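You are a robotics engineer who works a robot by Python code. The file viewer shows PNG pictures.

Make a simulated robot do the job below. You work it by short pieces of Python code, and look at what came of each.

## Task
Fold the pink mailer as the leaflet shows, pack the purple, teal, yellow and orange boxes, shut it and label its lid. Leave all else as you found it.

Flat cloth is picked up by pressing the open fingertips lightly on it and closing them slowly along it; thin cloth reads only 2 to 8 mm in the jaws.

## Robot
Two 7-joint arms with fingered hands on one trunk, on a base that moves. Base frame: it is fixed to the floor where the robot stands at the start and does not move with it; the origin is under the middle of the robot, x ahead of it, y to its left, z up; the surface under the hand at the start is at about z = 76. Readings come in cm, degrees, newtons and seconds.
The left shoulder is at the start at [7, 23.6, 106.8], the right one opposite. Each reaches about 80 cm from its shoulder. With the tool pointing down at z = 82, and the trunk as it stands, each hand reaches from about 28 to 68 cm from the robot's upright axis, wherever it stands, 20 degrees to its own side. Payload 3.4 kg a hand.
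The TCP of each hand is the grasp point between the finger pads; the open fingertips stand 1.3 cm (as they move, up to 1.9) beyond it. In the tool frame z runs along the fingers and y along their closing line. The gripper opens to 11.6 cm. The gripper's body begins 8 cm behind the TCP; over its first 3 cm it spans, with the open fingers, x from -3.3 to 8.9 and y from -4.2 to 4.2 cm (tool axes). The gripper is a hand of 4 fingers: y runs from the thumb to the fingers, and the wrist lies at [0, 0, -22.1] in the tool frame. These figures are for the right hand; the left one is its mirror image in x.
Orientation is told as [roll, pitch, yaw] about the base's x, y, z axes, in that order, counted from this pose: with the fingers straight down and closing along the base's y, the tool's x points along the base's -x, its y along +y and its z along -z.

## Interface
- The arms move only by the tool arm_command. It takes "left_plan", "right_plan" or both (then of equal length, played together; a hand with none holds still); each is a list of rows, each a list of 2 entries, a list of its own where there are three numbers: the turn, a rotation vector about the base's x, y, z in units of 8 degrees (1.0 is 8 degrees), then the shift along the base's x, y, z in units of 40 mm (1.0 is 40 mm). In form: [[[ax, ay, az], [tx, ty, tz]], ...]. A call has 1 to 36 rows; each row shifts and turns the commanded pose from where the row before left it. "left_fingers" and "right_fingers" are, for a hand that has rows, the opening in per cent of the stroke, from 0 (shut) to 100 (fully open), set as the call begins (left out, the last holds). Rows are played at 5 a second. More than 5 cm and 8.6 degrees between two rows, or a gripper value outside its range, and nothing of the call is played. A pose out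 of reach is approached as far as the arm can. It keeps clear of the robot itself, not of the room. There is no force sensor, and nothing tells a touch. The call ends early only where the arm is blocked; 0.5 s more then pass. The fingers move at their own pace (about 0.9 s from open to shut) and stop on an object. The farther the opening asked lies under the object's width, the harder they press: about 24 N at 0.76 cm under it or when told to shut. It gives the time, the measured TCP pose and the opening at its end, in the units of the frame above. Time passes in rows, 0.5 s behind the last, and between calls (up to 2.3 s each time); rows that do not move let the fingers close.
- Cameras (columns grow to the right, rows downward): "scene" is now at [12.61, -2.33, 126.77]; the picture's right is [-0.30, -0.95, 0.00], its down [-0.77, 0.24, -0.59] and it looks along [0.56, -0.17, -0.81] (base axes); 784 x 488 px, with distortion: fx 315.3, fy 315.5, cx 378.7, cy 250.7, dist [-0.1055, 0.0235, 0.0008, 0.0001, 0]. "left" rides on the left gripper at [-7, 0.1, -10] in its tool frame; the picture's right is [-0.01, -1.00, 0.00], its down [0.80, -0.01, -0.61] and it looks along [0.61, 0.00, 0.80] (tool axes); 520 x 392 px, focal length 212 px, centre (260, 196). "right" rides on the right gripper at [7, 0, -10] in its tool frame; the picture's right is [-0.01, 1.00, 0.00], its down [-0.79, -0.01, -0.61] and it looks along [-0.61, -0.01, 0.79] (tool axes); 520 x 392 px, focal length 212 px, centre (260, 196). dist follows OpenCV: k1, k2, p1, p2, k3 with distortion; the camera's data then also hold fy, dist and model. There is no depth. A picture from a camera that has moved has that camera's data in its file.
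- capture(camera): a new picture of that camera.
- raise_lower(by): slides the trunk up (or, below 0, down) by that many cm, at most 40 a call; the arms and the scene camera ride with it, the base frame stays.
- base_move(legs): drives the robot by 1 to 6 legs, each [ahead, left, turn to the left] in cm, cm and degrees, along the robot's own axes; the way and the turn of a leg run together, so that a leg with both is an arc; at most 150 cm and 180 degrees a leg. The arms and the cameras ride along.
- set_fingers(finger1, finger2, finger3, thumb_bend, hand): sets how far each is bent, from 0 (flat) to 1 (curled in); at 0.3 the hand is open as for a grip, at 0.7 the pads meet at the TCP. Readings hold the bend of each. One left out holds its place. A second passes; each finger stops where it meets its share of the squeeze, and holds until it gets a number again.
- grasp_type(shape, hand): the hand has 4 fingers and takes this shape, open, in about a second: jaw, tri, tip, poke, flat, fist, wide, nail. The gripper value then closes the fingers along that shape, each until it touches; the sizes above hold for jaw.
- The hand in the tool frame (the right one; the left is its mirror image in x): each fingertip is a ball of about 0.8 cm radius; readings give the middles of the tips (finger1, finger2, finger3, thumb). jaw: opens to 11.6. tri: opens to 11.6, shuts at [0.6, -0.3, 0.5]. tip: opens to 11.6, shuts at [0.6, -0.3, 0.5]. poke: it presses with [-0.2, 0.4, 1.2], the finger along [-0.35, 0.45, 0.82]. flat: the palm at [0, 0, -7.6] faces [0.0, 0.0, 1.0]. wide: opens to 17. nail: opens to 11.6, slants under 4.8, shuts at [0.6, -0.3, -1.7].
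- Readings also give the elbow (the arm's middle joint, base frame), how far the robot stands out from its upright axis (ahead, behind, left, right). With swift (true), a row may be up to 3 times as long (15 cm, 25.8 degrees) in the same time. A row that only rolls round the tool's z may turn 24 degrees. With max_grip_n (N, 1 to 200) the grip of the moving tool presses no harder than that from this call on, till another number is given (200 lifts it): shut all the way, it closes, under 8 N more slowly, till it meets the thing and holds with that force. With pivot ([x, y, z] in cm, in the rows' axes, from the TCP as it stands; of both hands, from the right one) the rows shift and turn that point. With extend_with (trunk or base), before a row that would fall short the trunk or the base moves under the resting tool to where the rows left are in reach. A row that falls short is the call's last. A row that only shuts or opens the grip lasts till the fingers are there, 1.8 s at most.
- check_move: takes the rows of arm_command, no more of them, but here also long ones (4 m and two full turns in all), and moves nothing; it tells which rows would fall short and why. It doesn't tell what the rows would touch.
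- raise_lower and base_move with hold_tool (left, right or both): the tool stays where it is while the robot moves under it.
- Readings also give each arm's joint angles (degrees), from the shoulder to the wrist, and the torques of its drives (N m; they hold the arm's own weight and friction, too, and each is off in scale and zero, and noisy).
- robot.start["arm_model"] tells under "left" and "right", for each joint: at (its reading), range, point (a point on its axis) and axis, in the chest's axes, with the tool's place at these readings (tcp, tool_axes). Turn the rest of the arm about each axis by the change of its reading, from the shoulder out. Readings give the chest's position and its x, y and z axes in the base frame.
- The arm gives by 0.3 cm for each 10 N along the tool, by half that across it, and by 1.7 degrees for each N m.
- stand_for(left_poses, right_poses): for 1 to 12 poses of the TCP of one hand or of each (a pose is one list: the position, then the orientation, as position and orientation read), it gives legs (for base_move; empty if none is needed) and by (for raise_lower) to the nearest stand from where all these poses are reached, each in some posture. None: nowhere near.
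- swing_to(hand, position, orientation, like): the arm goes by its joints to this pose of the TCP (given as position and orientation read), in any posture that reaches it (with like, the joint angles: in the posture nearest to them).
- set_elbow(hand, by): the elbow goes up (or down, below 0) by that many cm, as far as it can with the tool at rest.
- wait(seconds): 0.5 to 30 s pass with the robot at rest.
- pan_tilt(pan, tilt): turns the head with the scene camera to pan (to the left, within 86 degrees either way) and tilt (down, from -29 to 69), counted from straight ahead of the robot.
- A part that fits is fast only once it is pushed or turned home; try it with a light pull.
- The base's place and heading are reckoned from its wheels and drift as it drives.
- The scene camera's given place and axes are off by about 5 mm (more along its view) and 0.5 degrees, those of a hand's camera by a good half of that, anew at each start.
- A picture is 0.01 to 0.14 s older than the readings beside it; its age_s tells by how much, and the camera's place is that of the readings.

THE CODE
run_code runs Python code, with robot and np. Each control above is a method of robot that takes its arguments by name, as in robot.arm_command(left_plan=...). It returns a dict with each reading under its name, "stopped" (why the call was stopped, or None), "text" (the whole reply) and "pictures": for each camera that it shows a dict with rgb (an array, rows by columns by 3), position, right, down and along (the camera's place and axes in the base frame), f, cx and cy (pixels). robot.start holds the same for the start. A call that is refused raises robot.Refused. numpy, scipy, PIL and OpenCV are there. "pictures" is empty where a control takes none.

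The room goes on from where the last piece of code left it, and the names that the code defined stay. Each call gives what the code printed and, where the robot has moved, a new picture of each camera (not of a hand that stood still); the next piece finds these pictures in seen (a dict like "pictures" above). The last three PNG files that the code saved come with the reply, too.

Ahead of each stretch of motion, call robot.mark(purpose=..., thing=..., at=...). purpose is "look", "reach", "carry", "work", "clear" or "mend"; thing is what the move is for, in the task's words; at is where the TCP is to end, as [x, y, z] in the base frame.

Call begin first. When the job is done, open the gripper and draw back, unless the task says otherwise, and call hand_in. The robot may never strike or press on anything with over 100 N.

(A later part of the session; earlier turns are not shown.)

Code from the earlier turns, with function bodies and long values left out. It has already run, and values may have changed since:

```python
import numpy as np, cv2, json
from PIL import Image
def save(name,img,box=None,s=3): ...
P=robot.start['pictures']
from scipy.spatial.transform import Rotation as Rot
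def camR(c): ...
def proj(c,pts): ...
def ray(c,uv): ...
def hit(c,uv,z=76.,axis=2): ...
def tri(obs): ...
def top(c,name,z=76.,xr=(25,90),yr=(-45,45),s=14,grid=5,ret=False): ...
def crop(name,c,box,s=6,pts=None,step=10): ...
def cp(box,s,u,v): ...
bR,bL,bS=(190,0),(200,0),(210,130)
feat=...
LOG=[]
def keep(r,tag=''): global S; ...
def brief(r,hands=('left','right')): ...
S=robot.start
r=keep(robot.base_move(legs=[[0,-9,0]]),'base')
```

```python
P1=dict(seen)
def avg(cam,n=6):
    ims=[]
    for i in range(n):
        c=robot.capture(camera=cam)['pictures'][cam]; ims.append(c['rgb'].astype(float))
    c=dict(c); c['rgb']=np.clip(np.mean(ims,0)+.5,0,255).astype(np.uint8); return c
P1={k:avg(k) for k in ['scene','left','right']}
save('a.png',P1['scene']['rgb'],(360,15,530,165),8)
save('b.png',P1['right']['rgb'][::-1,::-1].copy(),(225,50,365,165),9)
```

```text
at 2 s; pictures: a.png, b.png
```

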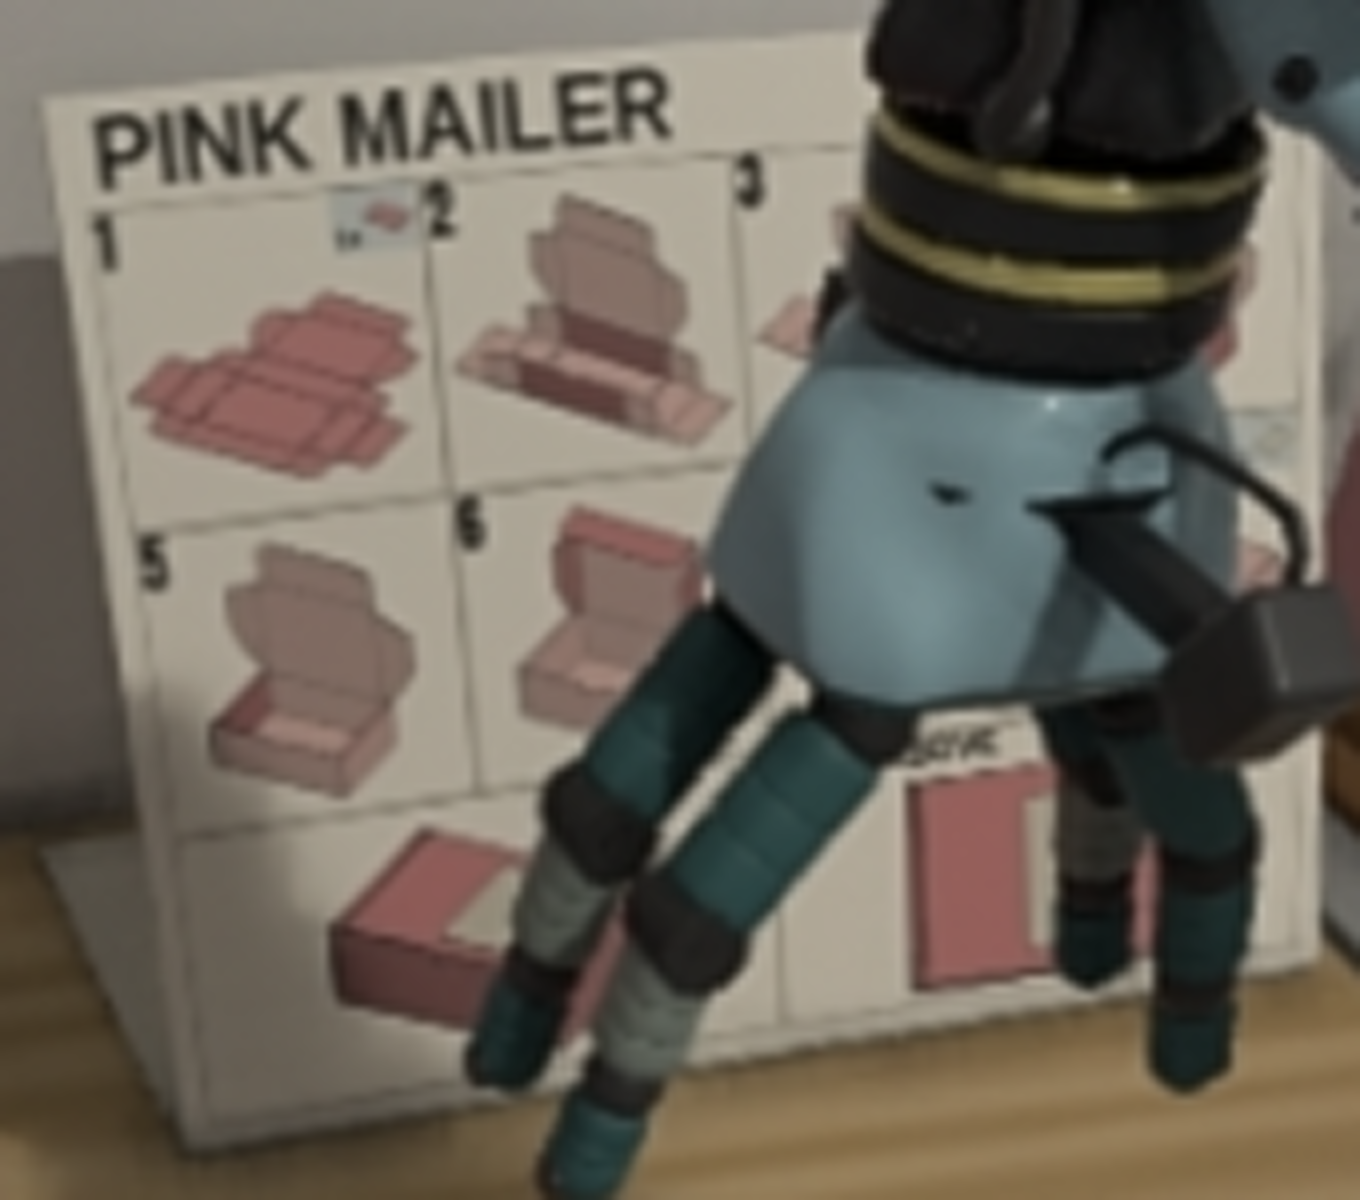

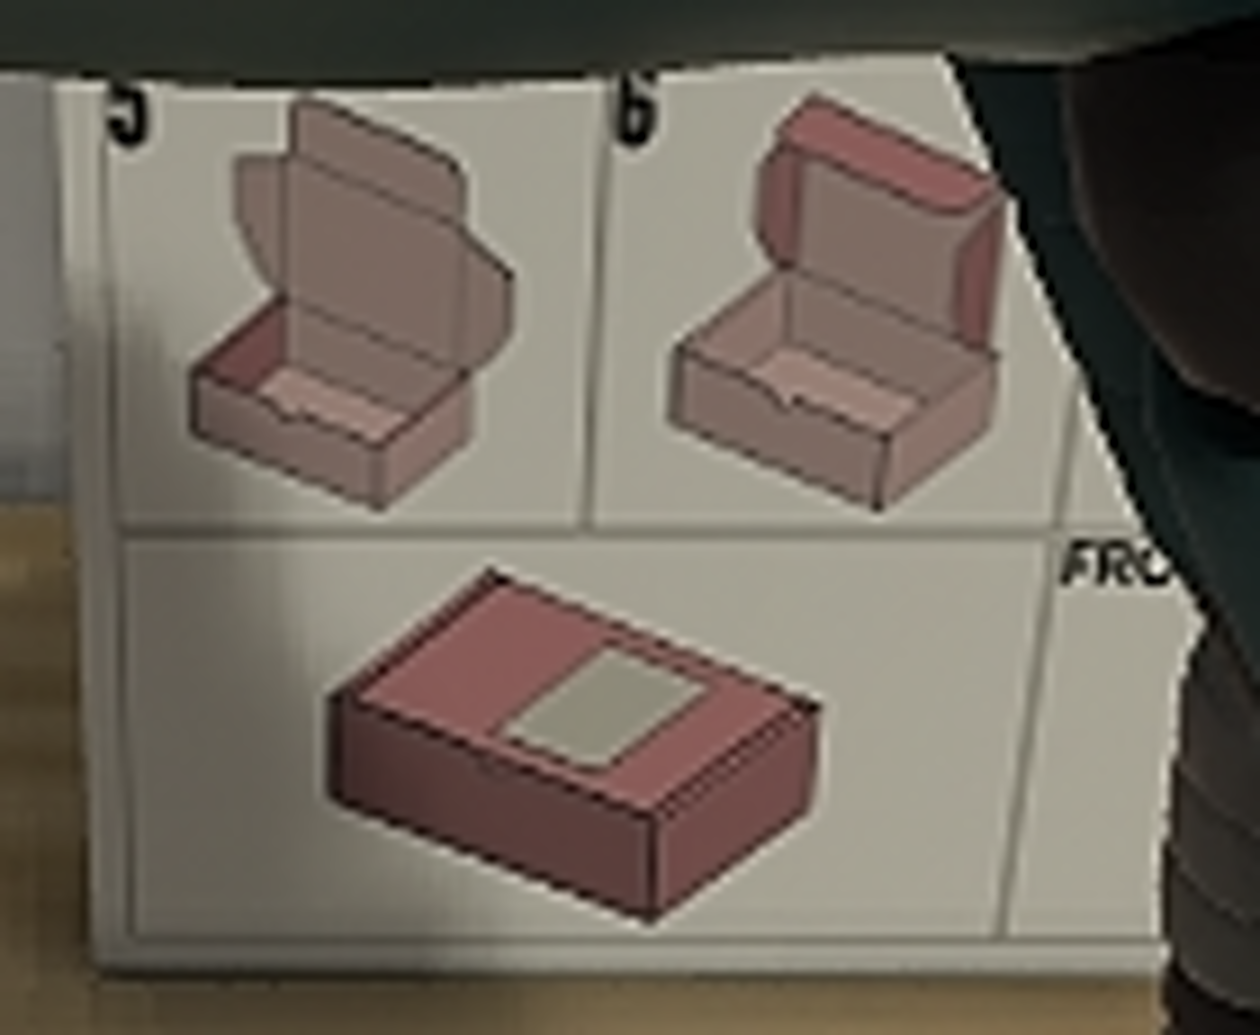

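```python
R0=np.diag([-1.,1,-1])
def ori2R(o): return Rot.from_euler('xyz',o,degrees=True).as_matrix()@R0
def R2ori(R): return Rot.from_matrix(R@R0).as_euler('xyz',degrees=True)
def rv(v): return Rot.from_rotvec(np.radians(np.array(v,float))).as_matrix()
def pose(h,r=None):
    r=r or S; return np.array(r[h+'_position'],float),ori2R(r[h+'_orientation'])
def tips(h,r=None):
    r=r or S; p,R=pose(h,r); return p+np.array(r[h+'_fingertips'])@R.T
robot.mark(purpose='reach',thing='pink mailer',at=[49.3,-37.4,97.7])
r=keep(robot.grasp_type(shape='nail',hand='right'),'nail'); print(r['text'])
```

```text
clock: 2.7
left_position: [55.39, 3.8, 98.73]
left_orientation: [0.2, 0.1, 0.0]
left_opening: 11.57
left_shape: jaw
left_bend: [0.3, 0.3, 0.3, 0.3]
left_fingertips: [[-1.82, 6.54, 0.48], [1.92, 6.58, 0.48], [1.92, -6.57, 0.51], [-1.82, -6.6, 0.55]]
left_joint angles: [91.4, 20.1, -64.1, 67.1, -99.7, 114.7, -44.9]
left_joint torques: [12.69, 0.37, 4.55, 0.96, 0.09, -0.09, 0.01]
left_elbow: [33.5, 21.58, 108.64]
right_position: [49.26, -37.4, 97.69]
right_orientation: [0.1, 0.1, 0.0]
right_opening: 11.58
right_shape: nail
right_bend: [0.3, 0.3, 0.3, 0.3]
right_fingertips: [[1.87, 6.71, 0.48], [-1.86, 6.63, 0.47], [-1.87, -6.66, 0.49], [1.91, -6.57, 0.55]]
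right_joint angles: [86.6, 51.8, -62.0, 92.0, -91.4, 115.3, 129.3]
right_joint torques: [9.71, 0.65, 5.96, 1.88, 0.02, 0.13, 0.0]
right_elbow: [25.89, -52.66, 107.09]
trunk travel left (down, up): [-57.5, 36.5]
robot x, y, heading: [-0.19, -9.18, -0.1]
stands out: [65.0, 26.3, 38.2, 51.0]
chest position: [0.32, -9.08, 106.8]
chest axes: [[1.0, 0.0004, -0.0033], [-0.0004, 1.0, 0.0007], [0.0033, -0.0007, 1.0]]
head pan, tilt: [-17.3, 53.8]
at 3 s; pictures: scene
```

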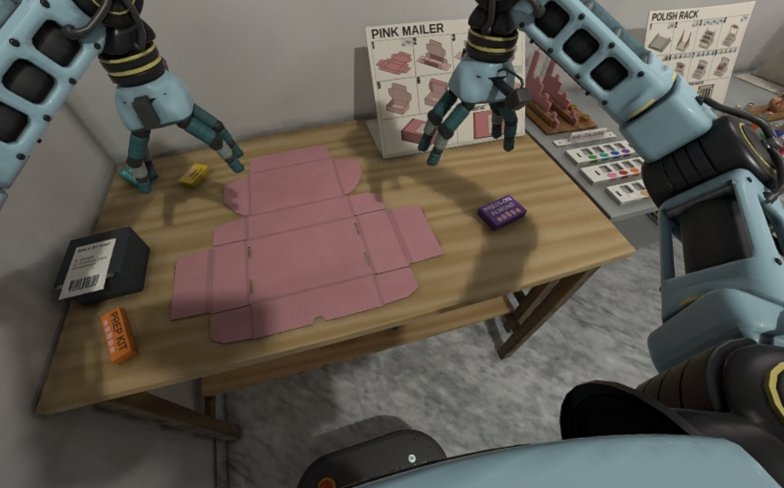

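```python
crop('a.png',P1['scene'],(115,90,255,200),9)
crop('b.png',P1['scene'],(410,80,525,175),10)
AM=robot.start['arm_model']
def chest(r=None):
    r=r or S; return np.array(r['chest position'],float),np.array(r['chest axes'],float).T
def fk(h,q,r=None,full=False):
    m=AM[h]; R=np.eye(3); t=np.zeros(3); pts=[];axs=[]
    for i in range(7):
        a=np.array(m['axis'][i]);a=a/np.linalg.norm(a);p=np.array(m['point'][i])
        pts.append(R@p+t);axs.append(R@a)
        Ri=rv(a*(q[i]-m['at'][i])); t=t+R@(p-Ri@p); R=R@Ri
    cp_,cR=chest(r)
    p=cp_+cR@(R@np.array(m['tcp'])+t); Rt=cR@R@np.array(m['tool_axes']).T
    if full: return p,Rt,cp_+np.array(pts)@cR.T,np.array(axs)@cR.T
    return p,Rt
for h in ['left','right']:
    p,Rt,pts,axs=fk(h,S[h+'_joint angles'],full=True); print(p.round(2),R2ori(Rt).round(1),pts.round(1))
    print(np.linalg.norm(pts[3]-pts[1]),np.linalg.norm(pts[5]-pts[3]))
```

```text
[55.09  3.91 98.82] [ 0.  -0.1 -0. ] [[  7.    7.9 106.8]
 [  7.   14.6 106.8]
 [ 14.7  17.4 107. ]
 [ 33.5  21.6 108.7]
 [ 41.8  17.2 112.3]
 [ 55.1   3.9 121. ]
 [ 55.1   3.9 115.5]]
27.4996283346512 30.4852481758709
[ 49.   -37.32  97.84] [ 0.  -0.1  0.1] [[  7.  -25.9 106.8]
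 [  7.  -32.6 106.8]
 [ 12.  -39.1 106.5]
 [ 25.9 -52.5 107. ]
 [ 34.6 -49.2 111.1]
 [ 49.  -37.3 120. ]
 [ 49.  -37.3 114.5]]
27.497012038034146 30.485237846596632
at 3 s; pictures: a.png, b.png
```

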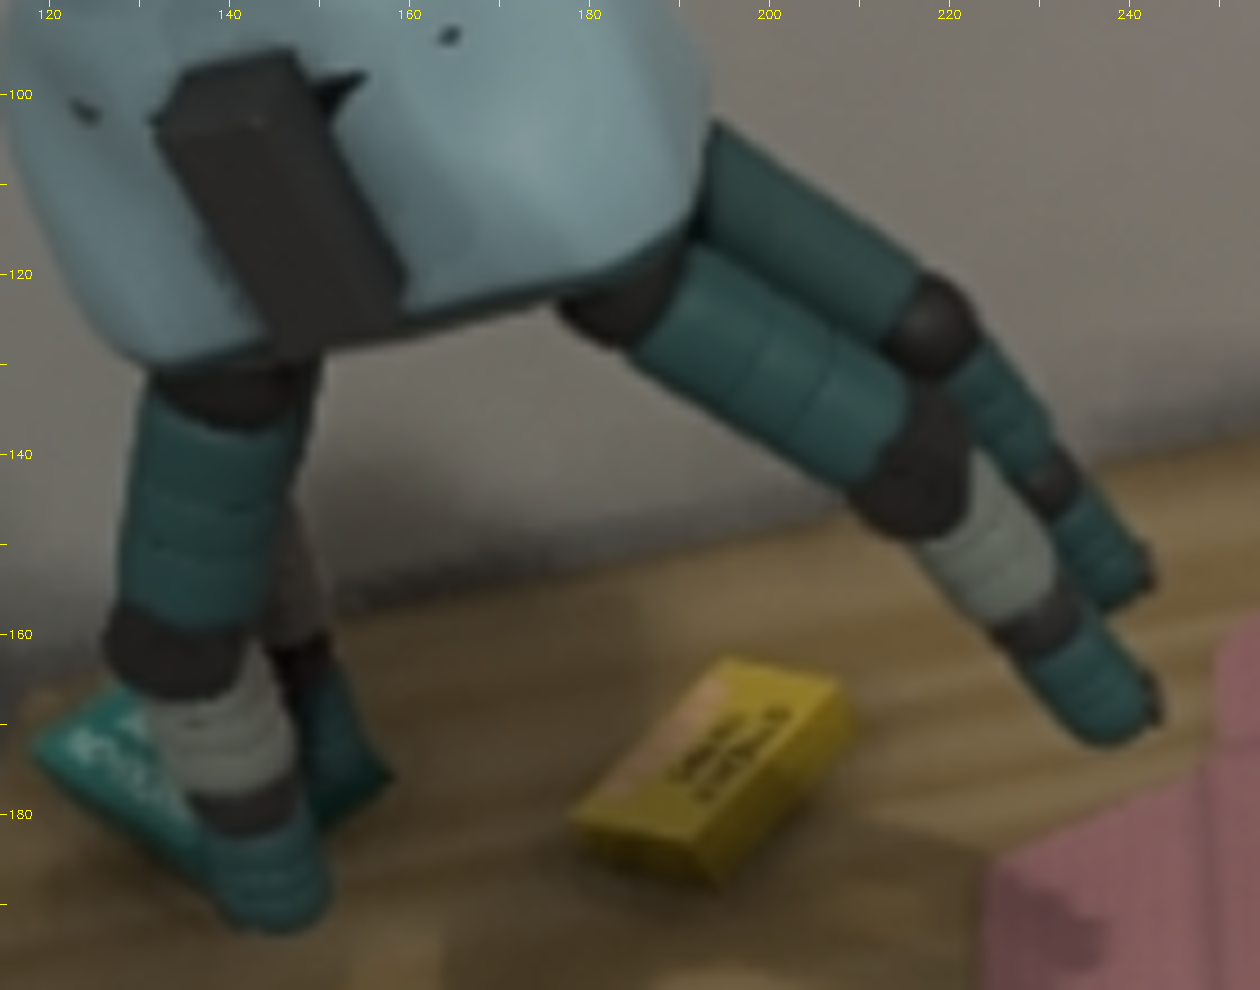

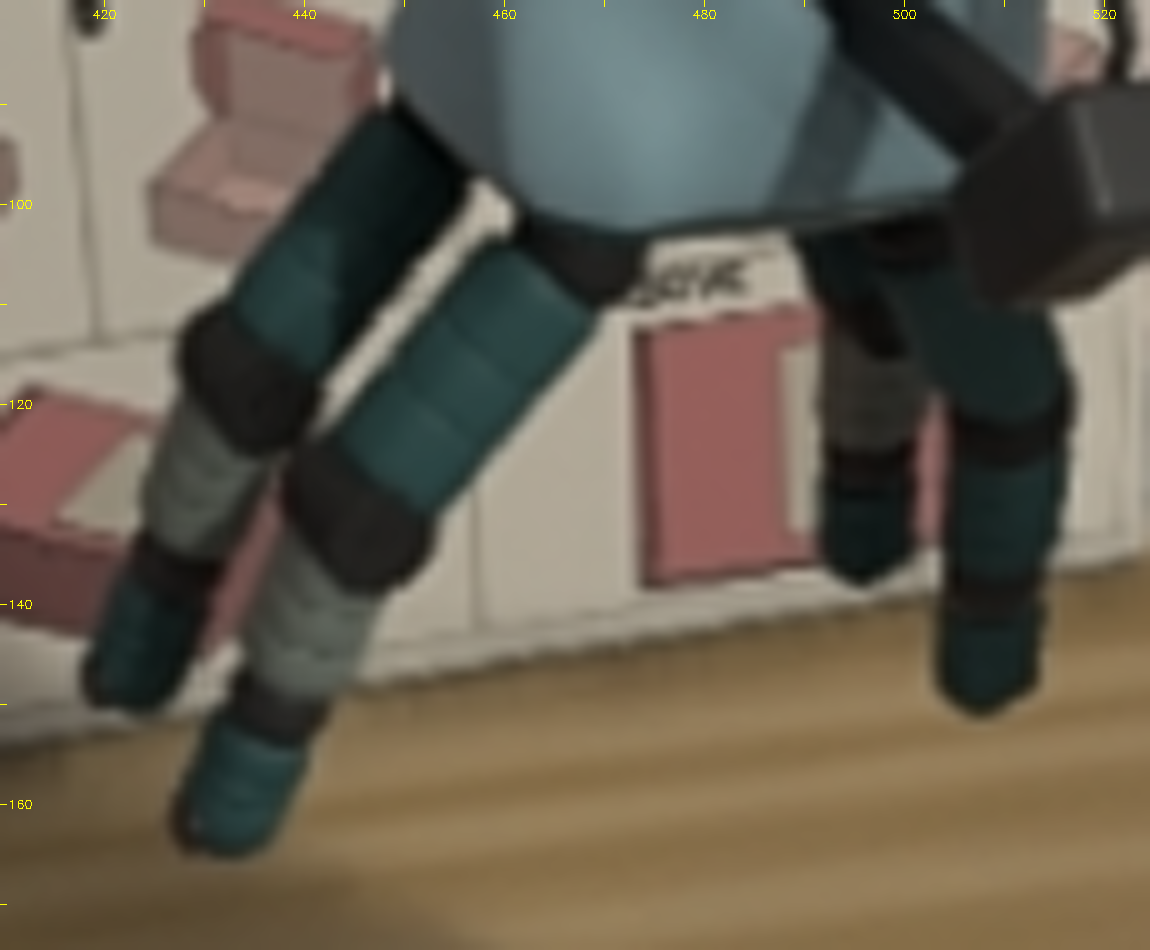

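```python
from scipy.spatial.transform import Slerp
CMD={h:pose(h) for h in ['left','right']}
def Rz(a): return rv([0,0,a])
def Ry(a): return rv([0,a,0])
def Rx(a): return rv([a,0,0])
def ang(Ra,Rb): return np.degrees(Rot.from_matrix(Rb@Ra.T).magnitude())
def seg(a,b,n,ease=False):
    w=Rot.from_matrix(b[1]@a[1].T).as_rotvec(); out=[]
    for i in range(1,n+1):
        t=i/n
        if ease: t=0.5*t+0.5*(3*t*t-2*t**3)
        out.append((np.array(a[0])+(np.array(b[0])-a[0])*t, Rot.from_rotvec(w*t).as_matrix()@a[1]))
    return out
def nsteps(a,b,dp=3.,da=7.): return max(1,int(np.ceil(max(np.linalg.norm(np.array(b[0])-a[0])/dp,ang(a[1],b[1])/da))))
def path(h,wps,dp=3.,da=7.,start=None):
    a=start or CMD[h]; out=[]
    for w in wps:
        b=(np.array(w[0],float),w[1] if w[1] is not None else a[1])
        n=w[2] if len(w)>2 else nsteps(a,b,dp,da)
        out+=seg(a,b,n); a=b
    return out
def rows(h,poses):
    a=CMD[h]; out=[]
    for b in poses:
        w=np.degrees(Rot.from_matrix(b[1]@a[1].T).as_rotvec())/8; t=(b[0]-a[0])/4
        out.append([[float(x) for x in w],[float(x) for x in t]]); a=b
    return out
def mk(L,Rr):
    n=max(len(L or []),len(Rr or [])); kw={}
    if L: L=list(L)+[L[-1]]*(n-len(L)); kw['left_plan']=rows('left',L)
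    if Rr: Rr=list(Rr)+[Rr[-1]]*(n-len(Rr)); kw['right_plan']=rows('right',Rr)
    return kw
def check(L=None,R=None): print(robot.check_move(**mk(L,R))['text'])
def go(L=None,R=None,lf=None,rf=None,tag='',quiet=False,**kw):
    k=mk(L,R)
    if lf is not None: k['left_fingers']=lf
    if rf is not None: k['right_fingers']=rf
    r=keep(robot.arm_command(**k,**kw),tag)
    if L: CMD['left']=L[-1]
    if R: CMD['right']=R[-1]
    first=r['text'].split('clock')[0].strip()
    if first: print(first)
    for h,pl in (('left',L),('right',R)):
        p,Rm=pose(h); e=p-CMD[h][0]; ea=np.degrees(Rot.from_matrix(Rm@CMD[h][1].T).as_rotvec())
        if not quiet: print(h,'p',p,'ori',r[h+'_orientation'],'err',e.round(2),ea.round(1),'open',r[h+'_opening'],'elb',r[h+'_elbow'],'q',r[h+'_joint angles'])
    if r['stopped']: print('STOPPED',r['stopped'])
    return r
def sync(*hs):
    for h in hs or ('left','right'): CMD[h]=pose(h)
L=path('left',[([53,-3,82],R0)])
Rr=path('right',[([34,-14,84],Ry(-15)@Rz(90)@R0)])
L=path('left',[([53,-3,82],R0,len(Rr))])
print(len(Rr)); check(L,Rr)
```

```text
14
every row is in reach
left fingertips at the last pose, as now bent (base frame): [[54.8, 3.7, 81.5], [51.0, 3.7, 81.5], [51.0, -9.5, 81.5], [54.8, -9.5, 81.5]]
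right fingertips at the last pose, as now bent (base frame): [[27.7, -15.9, 81.8], [27.7, -12.1, 81.8], [40.4, -12.1, 85.2], [40.4, -15.9, 85.2]]
at 3 s; pictures: scene
```

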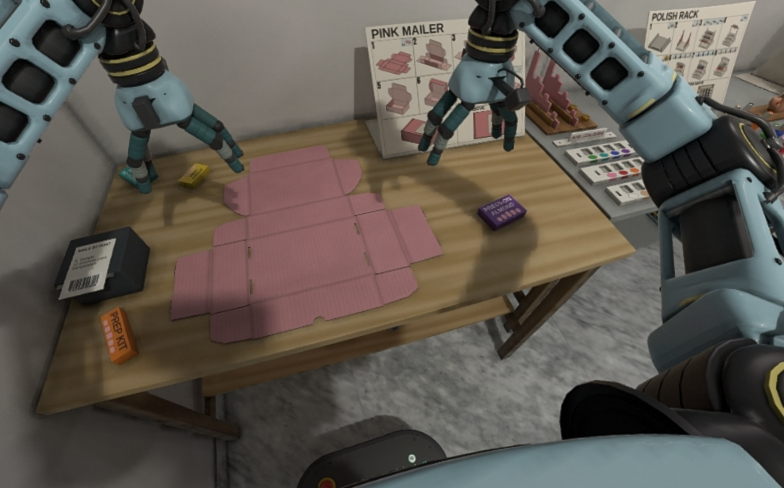

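```python
robot.mark(purpose='reach',thing='pink mailer front wall',at=[36,-14,82])
Rr=path('right',[([36,-14,82],Ry(-15)@Rz(90)@R0)])
L=path('left',[([53,-3,81],R0,len(Rr))])
r=go(L,Rr,lf=50,rf=25,tag='hover')
print(r['right_fingertips'],r['right_bend'],r['left_fingertips'],r['left_bend'],r['chest position'])
P2={k:avg(k,4) for k in ['scene','left','right']}
save('a.png',P2['scene']['rgb'],(360,15,530,165),8)
```

```text
left p [52.96 -2.87 81.02] ori [0.1, 0.1, 0.0] err [-0.04  0.13  0.02] [ 0.1  0.1 -0. ] open 5.72 elb [33.29, 20.84, 103.34] q [80.7, 19.0, -83.3, 75.9, -99.5, 91.3, -33.7]
right p [ 35.9  -14.07  82.02] ori [-14.9, 0.0, 89.9] err [-0.1  -0.07  0.02] [ 0.   0.1 -0.1] open 2.85 elb [31.63, -44.46, 103.91] q [82.4, 31.4, -91.1, 129.8, -113.1, 92.5, 98.2]
[[1.94, 2.16, -1.64], [-1.87, 2.16, -1.75], [-1.88, -2.18, -1.7], [1.93, -2.11, -1.73]] [0.64, 0.64, 0.64, 0.48] [[-1.86, 3.61, 0.52], [1.85, 3.64, 0.51], [1.89, -3.64, 0.52], [-1.93, -3.73, 0.41]] [0.5, 0.5, 0.5, 0.5] [0.24, -8.97, 107.05]
at 7 s; pictures: scene, right, left, a.png
```

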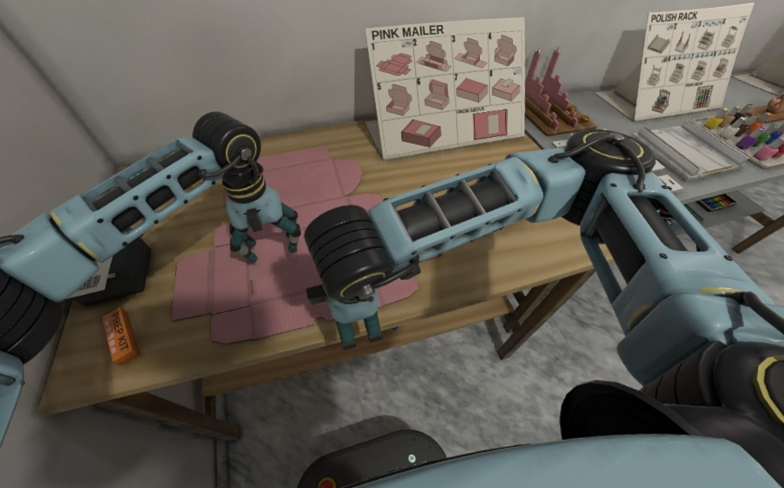

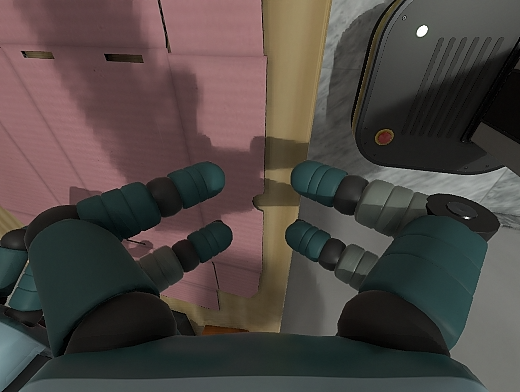

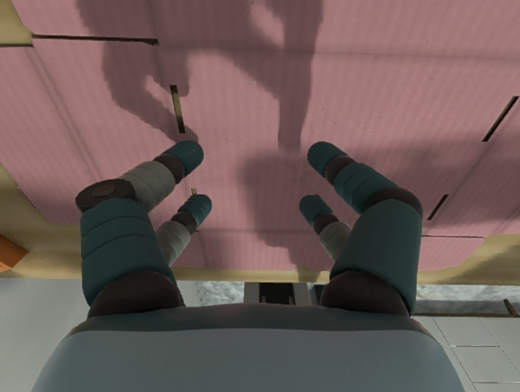

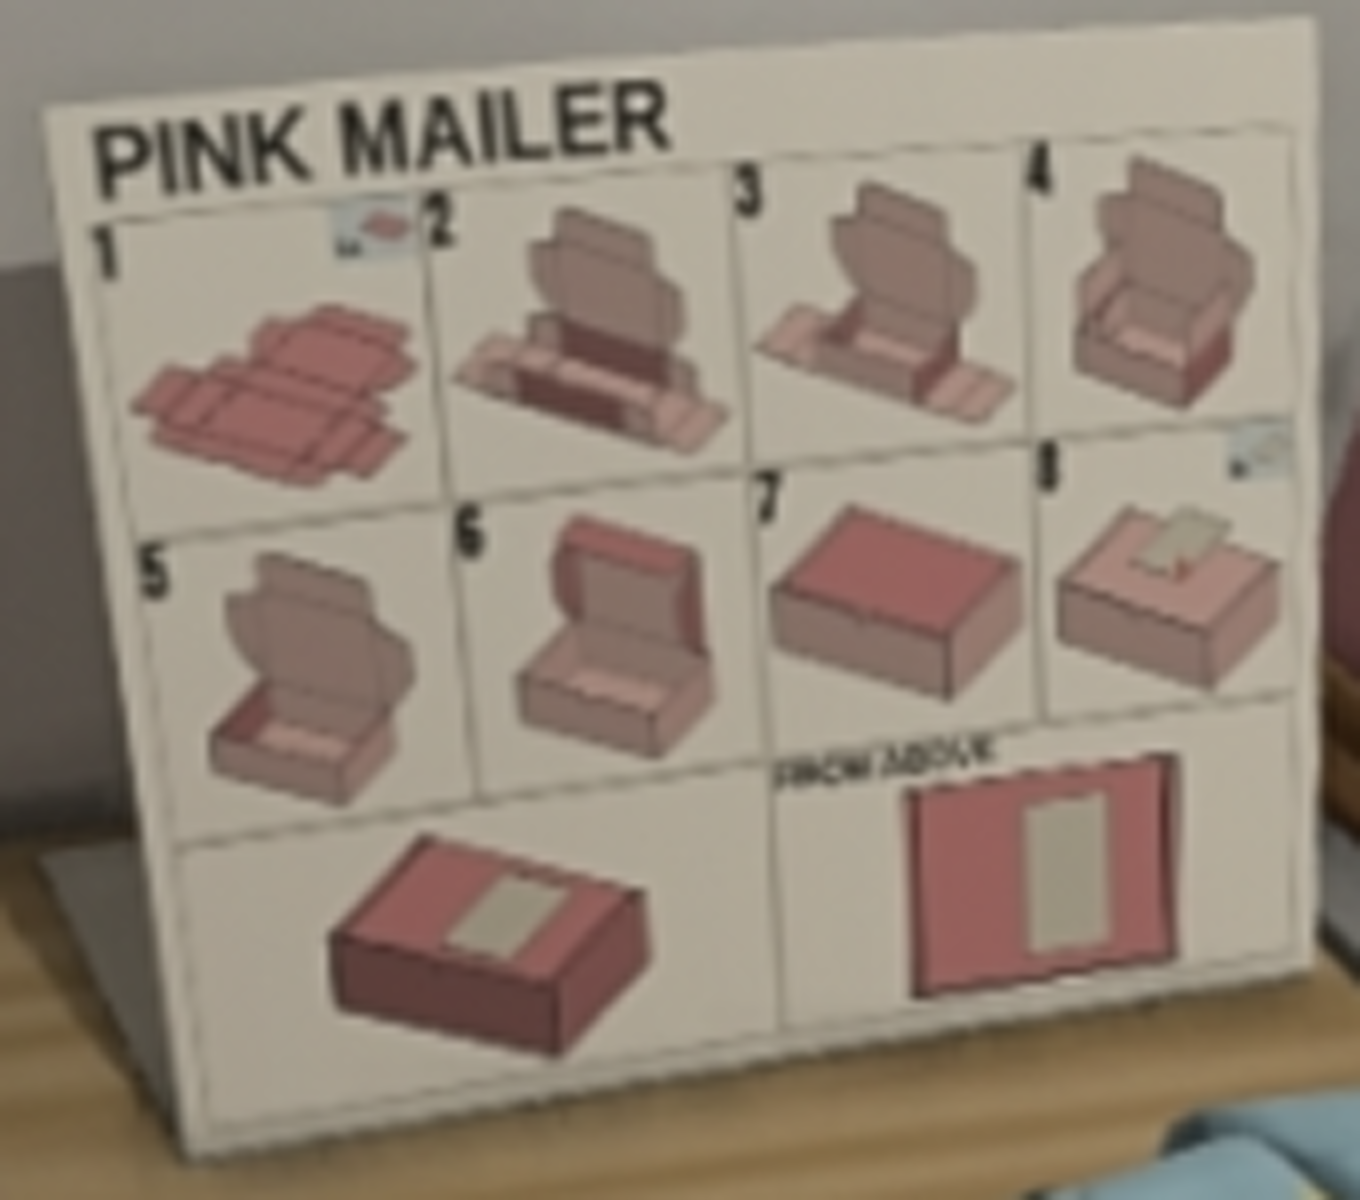

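```python
crop('a.png',P2['right'],(0,0,520,392),2.6 if 0 else 3,pts=tips('right'),step=20)
crop('b.png',P2['left'],(0,0,520,392),3,pts=tips('left'),step=20)
crop('c.png',P2['scene'],(200,150,440,360),6,pts=np.r_[tips('left'),tips('right')])
```

```text
at 7 s; pictures: a.png, b.png, c.png
```

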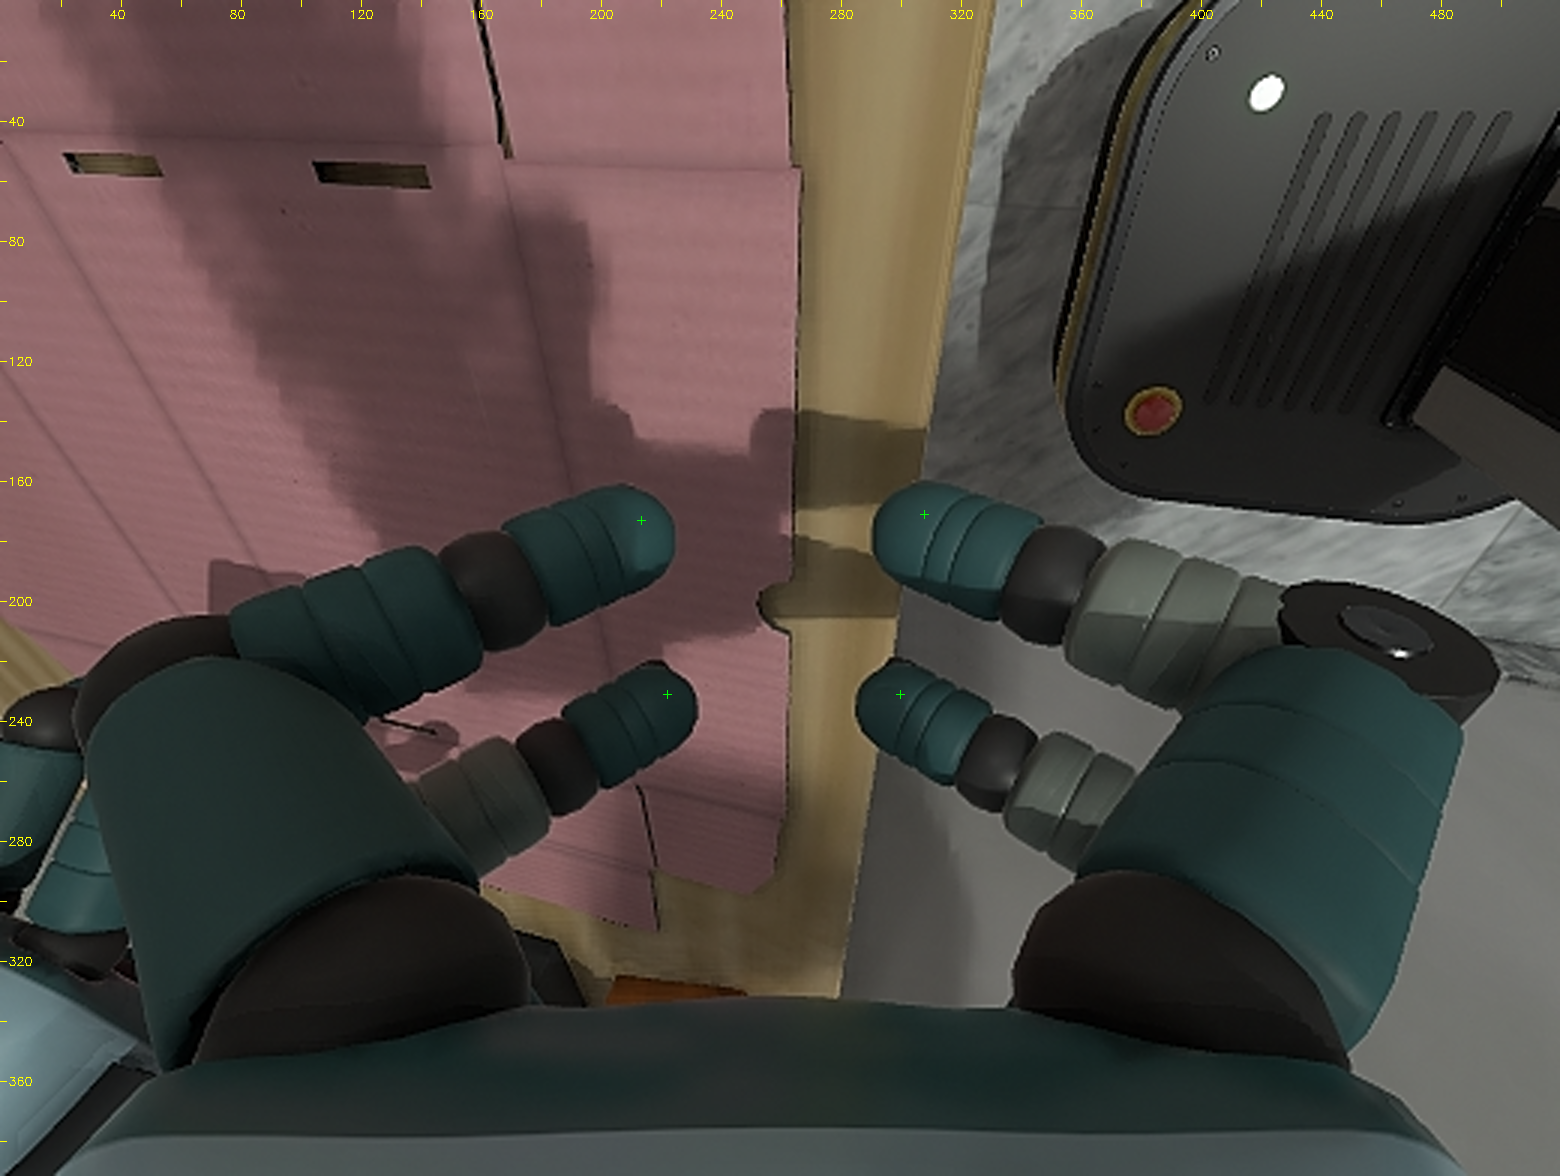

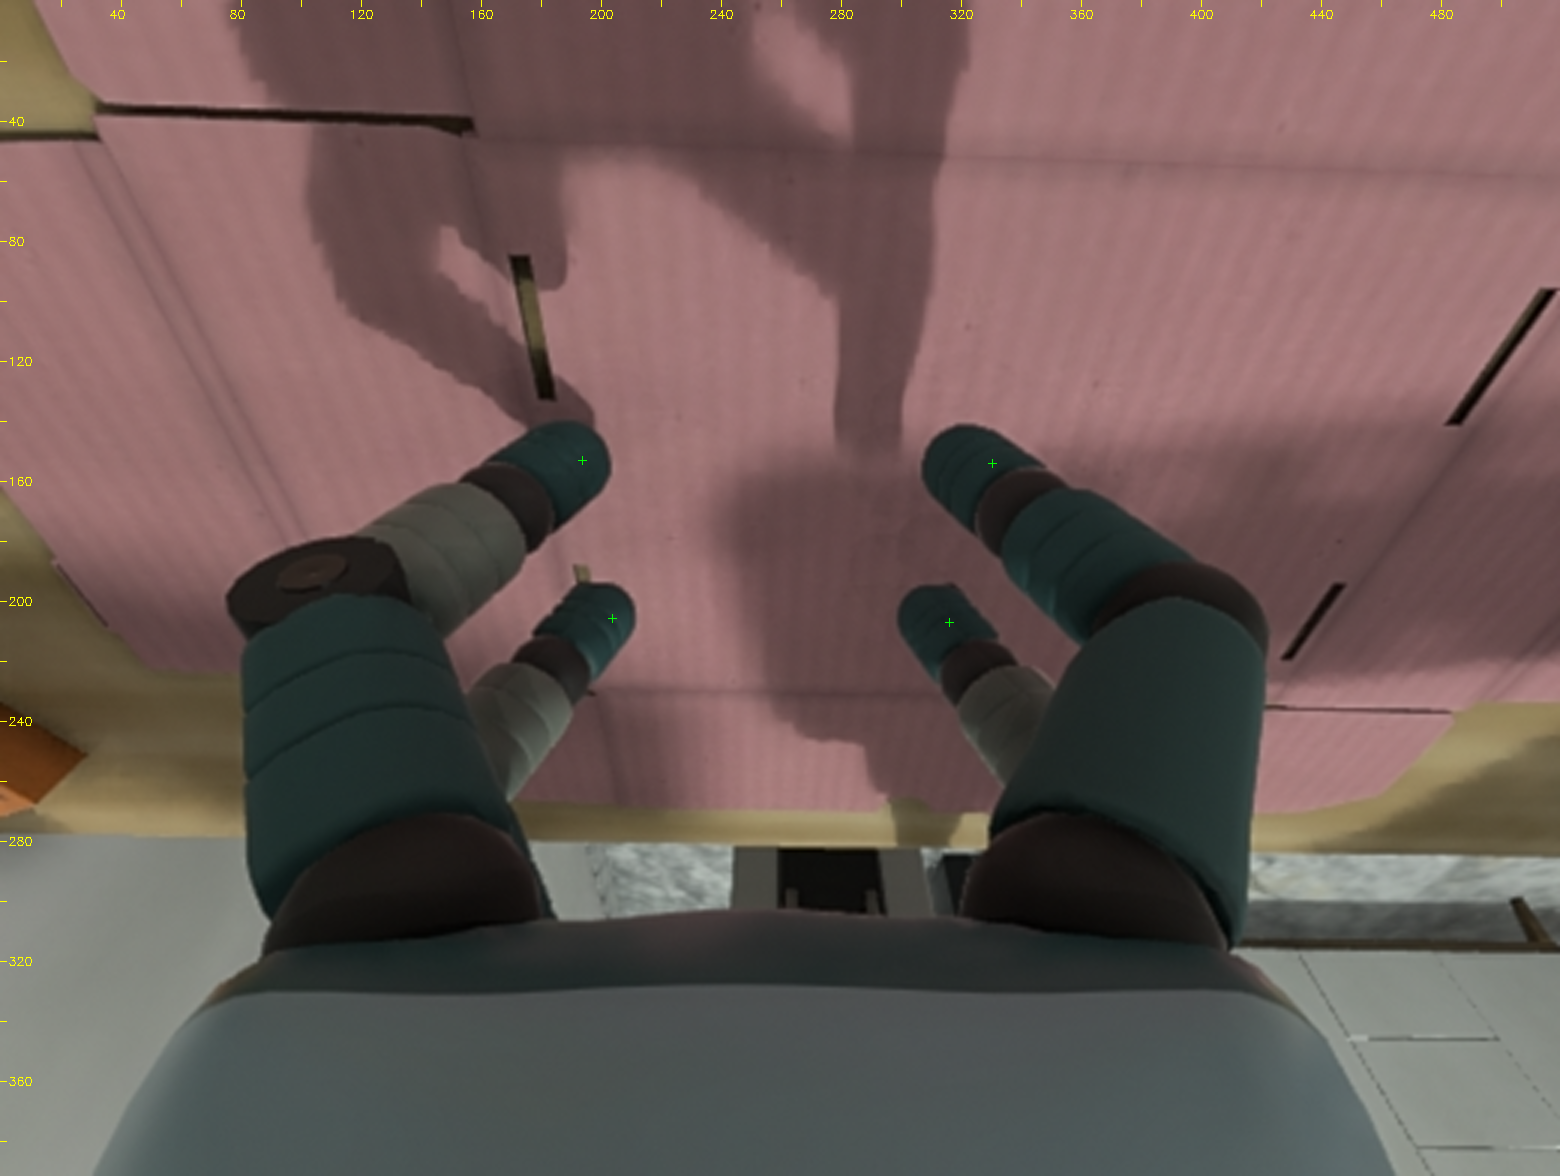

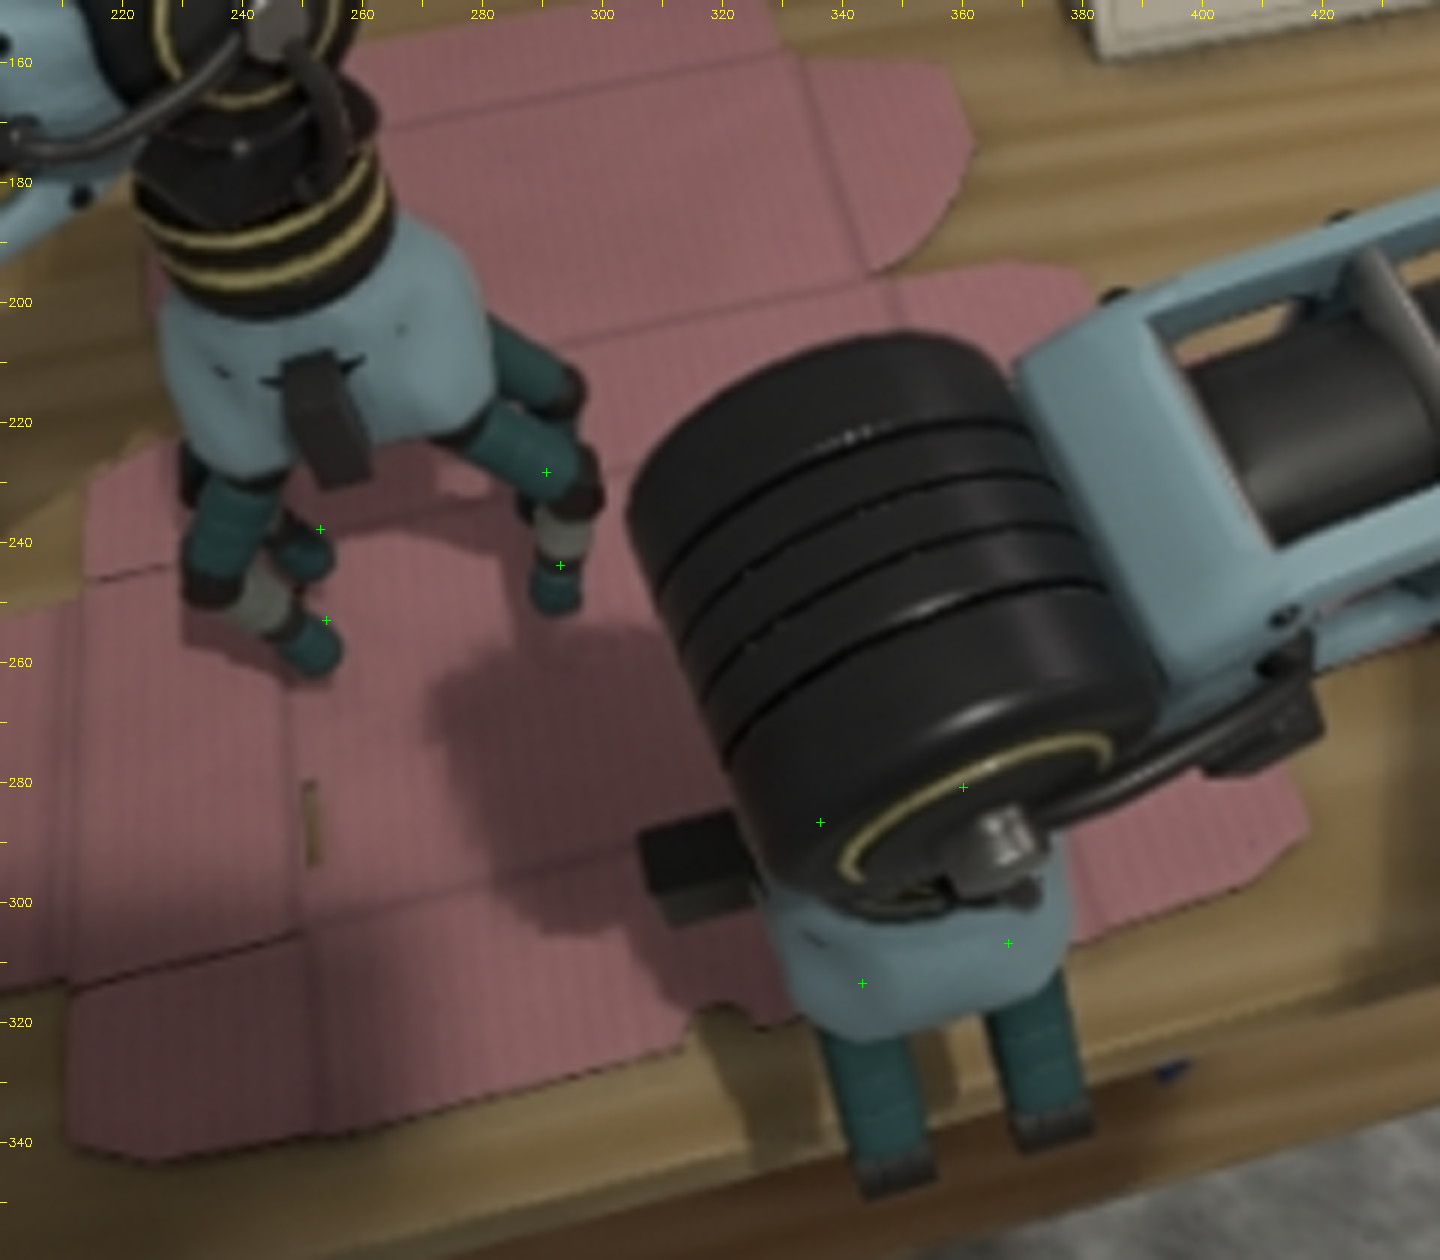

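```python
def pinkness(im):
    im=im.astype(float)+1; return (im[...,2]-im[...,1]*0.80)/(im[...,0])   # pink ~ +0.15, wood ~ -0.1
SL={'RN':(47.3,-19.6),'RF':(55.5,-19.75),'LN':(47.7,3.0),'LF':(55.8,2.8)}
views={'0':P,'1':P1,'2':P2}
tiles=[];OBS=[]
for vk,V in views.items():
  for ck,c in V.items():
    row=[]
    for sk,(x,y) in SL.items():
        s=25; xr=(x-3,x+3); yr=(y-1.6,y+1.6)
        im=top(c,None,76.,xr,yr,s,0,True)
        f=im.astype(float); med=np.median(f.reshape(-1,3),0)
        pk=pinkness(im); m0=np.median(pk)
        lum=f.sum(2); 
        d=np.maximum((m0-pk)/0.2,(1-lum/np.median(lum)-0.25)/0.4)
        d=cv2.GaussianBlur(d,(0,0),1.0); mask=(d>0.42*np.percentile(d,98.5)).astype(np.uint8)
        n,lab,st,cen=cv2.connectedComponentsWithStats(mask)
        t=im.copy(); ok=False
        for i in range(1,n):
            w,hh=st[i,2]/s,st[i,3]/s
            if 2.7<hh<3.7 and w<0.9:
                ys,xs=np.nonzero(lab==i); cx=xs.mean(); cy=(np.percentile(ys,3)+np.percentile(ys,97))/2
                pt=np.array([xr[1]-cy/s,yr[1]-cx/s,76.]); OBS.append((vk,ck,sk,proj(c,pt)[0],pt)); ok=True
                cv2.drawMarker(t,(int(cx),int(cy)),(0,255,0),cv2.MARKER_CROSS,15,1)
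        cv2.putText(t,vk+ck[0]+sk,(1,10),0,0.4,(255,255,0),1); row.append(t[:149,:79])
    tiles.append(np.hstack(row))
Image.fromarray(np.vstack([np.hstack(tiles[i*3:i*3+3]) for i in range(3)])).resize((1422,670)).save('a.png')
for o in OBS: print(o[:3],o[4].round(2))
```

```text
code12:16: RuntimeWarning: invalid value encountered in divide
  d=np.maximum((m0-pk)/0.2,(1-lum/np.median(lum)-0.25)/0.4)
('0', 'scene', 'RN') [ 46.62 -19.41  76.  ]
('0', 'scene', 'RF') [ 54.65 -19.55  76.  ]
('0', 'scene', 'LN') [46.98  2.99 76.  ]
('0', 'scene', 'LF') [55.08  2.81 76.  ]
('0', 'right', 'RN') [ 47.38 -19.73  76.  ]
('0', 'right', 'RF') [ 55.68 -19.9   76.  ]
('0', 'right', 'LN') [47.8   3.11 76.  ]
('0', 'right', 'LF') [56.12  2.94 76.  ]
('0', 'left', 'RN') [ 47.34 -19.22  76.  ]
('0', 'left', 'RF') [ 55.38 -19.42  76.  ]
('0', 'left', 'LN') [47.66  3.04 76.  ]
('0', 'left', 'LF') [55.76  2.88 76.  ]
('1', 'scene', 'RN') [ 46.52 -19.39  76.  ]
('1', 'scene', 'RF') [ 54.54 -19.53  76.  ]
('1', 'scene', 'LN') [46.94  2.97 76.  ]
('1', 'scene', 'LF') [55.06  2.79 76.  ]
('1', 'left', 'RN') [ 47.34 -19.22  76.  ]
('1', 'left', 'RF') [ 55.32 -19.37  76.  ]
('1', 'left', 'LN') [47.7   3.07 76.  ]
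('1', 'left', 'LF') [55.74  2.89 76.  ]
('1', 'right', 'RN') [ 47.48 -19.72  76.  ]
('2', 'scene', 'LN') [46.9   2.97 76.  ]
('2', 'left', 'RN') [ 47.36 -19.3   76.  ]
('2', 'left', 'RF') [ 55.33 -19.52  76.  ]
('2', 'left', 'LF') [55.76  2.78 76.  ]
('2', 'right', 'RN') [ 48.06 -19.68  76.  ]
('2', 'right', 'RF') [ 56.56 -19.86  76.  ]
at 7 s; pictures: a.png
```

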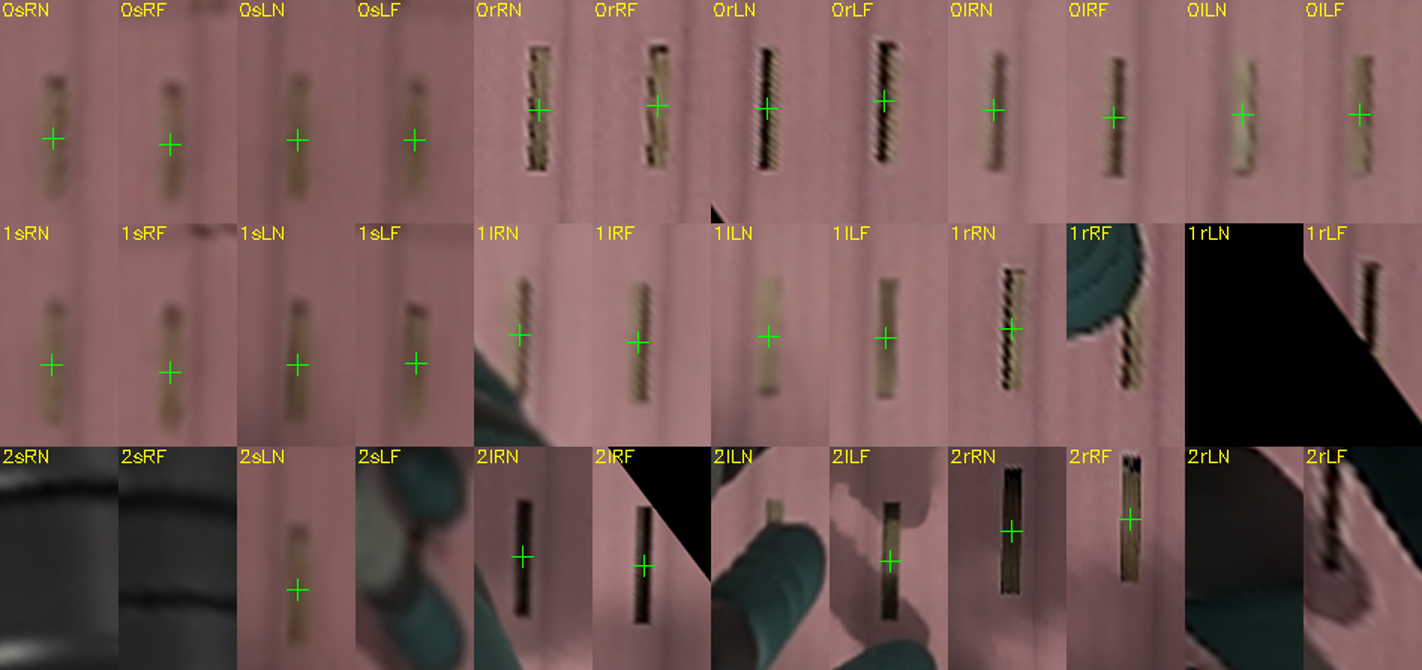

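```python
from scipy.optimize import least_squares
from scipy.ndimage import map_coordinates
def ballfit(img,c0,r0,dirdeg,span=85):
    f=img.astype(float); lum=f.sum(2); 
    g=(f[...,0]-f[...,1])  # teal negative
    c=np.array(c0,float); r=r0
    for it in range(3):
        pts=[]
        for a in np.radians(np.linspace(dirdeg-span,dirdeg+span,35)):
            d=np.array([np.cos(a),np.sin(a)]); rr=np.linspace(r*0.6,r*1.4,60)
            xy=c+rr[:,None]*d; v=map_coordinates(f[...,0],[xy[:,1],xy[:,0]],order=1)
            gr=np.convolve(np.gradient(v),np.ones(7)/7,'same'); i=np.argmax(gr[3:-3])+3; pts.append(xy[i])
        pts=np.array(pts)
        s_=least_squares(lambda p:np.linalg.norm(pts-p[:2],axis=1)-p[2],[*c,r],loss='soft_l1',f_scale=0.2).x; c=s_[:2]; r=s_[2]
    return c,r
r1=LOG[0][1]; r2=LOG[-1][1]
TB=[]
spec=[('2','right',0,(307,177),17,195),('2','right',1,(299,235),14,205),('2','right',2,(218,236),14,-25),('2','right',3,(208,179),17,-15),
('2','left',0,(189,153),14,-35),('2','left',1,(200,205),11,-45),('2','left',2,(311,206),11,225),('2','left',3,(321,155),14,215),
('1','right',0,(383,154),15,240),('1','right',1,(362,209),12,255),('1','right',2,(155,211),12,-75),('1','right',3,(133,157),15,-60),
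('1','left',0,(136,154),15,-60),('1','left',1,(157,206),12,-75),('1','left',2,(354,207),12,255),('1','left',3,(374,156),15,240)]
ims={}
for vk,h,i,c0,r0,dd in spec:
    c=views[vk][h]; cc,rr=ballfit(c['rgb'],c0,r0,dd,75); rd={'1':r1,'2':r2}[vk]; t=tips(h,rd)[i]
    dist=np.linalg.norm(t-c['position']); dep=(t-c['position'])@c['along']
    print(vk,h,i,cc.round(1),round(rr,1),'pred',proj(c,t)[0].round(1),'R',round(rr*dep/212.3,2)); TB.append((vk,h,h,i,cc))
    im=ims.setdefault((vk,h),cv2.resize(c['rgb'],None,fx=3,fy=3,interpolation=cv2.INTER_CUBIC))
    cv2.circle(im,(int(cc[0]*3+1),int(cc[1]*3+1)),int(rr*3),(255,255,0),1)
Image.fromarray(np.vstack([v[390:780,300:1260] for v in ims.values()])).save('a.png')
```

```text
2 right 0 [307.6 178.4] 17.7 pred [307.8 170.9] R 0.8
2 right 1 [300.6 235.2] 15.9 pred [299.5 231.1] R 0.89
2 right 2 [216.1 235.9] 15.9 pred [222.  231.1] R 0.89
2 right 3 [207.  179.3] 17.9 pred [213.4 173. ] R 0.81
2 left 0 [188.4 154.3] 14.7 pred [193.7 152.9] R 0.79
2 left 1 [199.2 205.4] 12.3 pred [203.5 205.8] R 0.79
2 left 2 [310.4 205.9] 11.8 pred [316. 207.] R 0.77
2 left 3 [321.6 155.7] 14.8 pred [330.3 153.9] R 0.79
1 right 0 [384.8 157.4] 18.5 pred [386.2 152. ] R 0.98
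1 right 1 [364.  211.5] 15.5 pred [364.4 206.1] R 0.99
1 right 2 [152.7 213.6] 15.8 pred [156.1 207.5] R 1.02
1 right 3 [130.2 160. ] 18.5 pred [136.6 152.9] R 0.99
1 left 0 [133.9 156.3] 17.4 pred [139.9 152.8] R 0.93
1 left 1 [154.1 207.2] 14.2 pred [158.7 206.2] R 0.91
1 left 2 [354.3 207. ] 12.4 pred [362.5 207.1] R 0.8
1 left 3 [374.7 157.8] 16.8 pred [383.5 154. ] R 0.91
at 7 s; pictures: a.png
```

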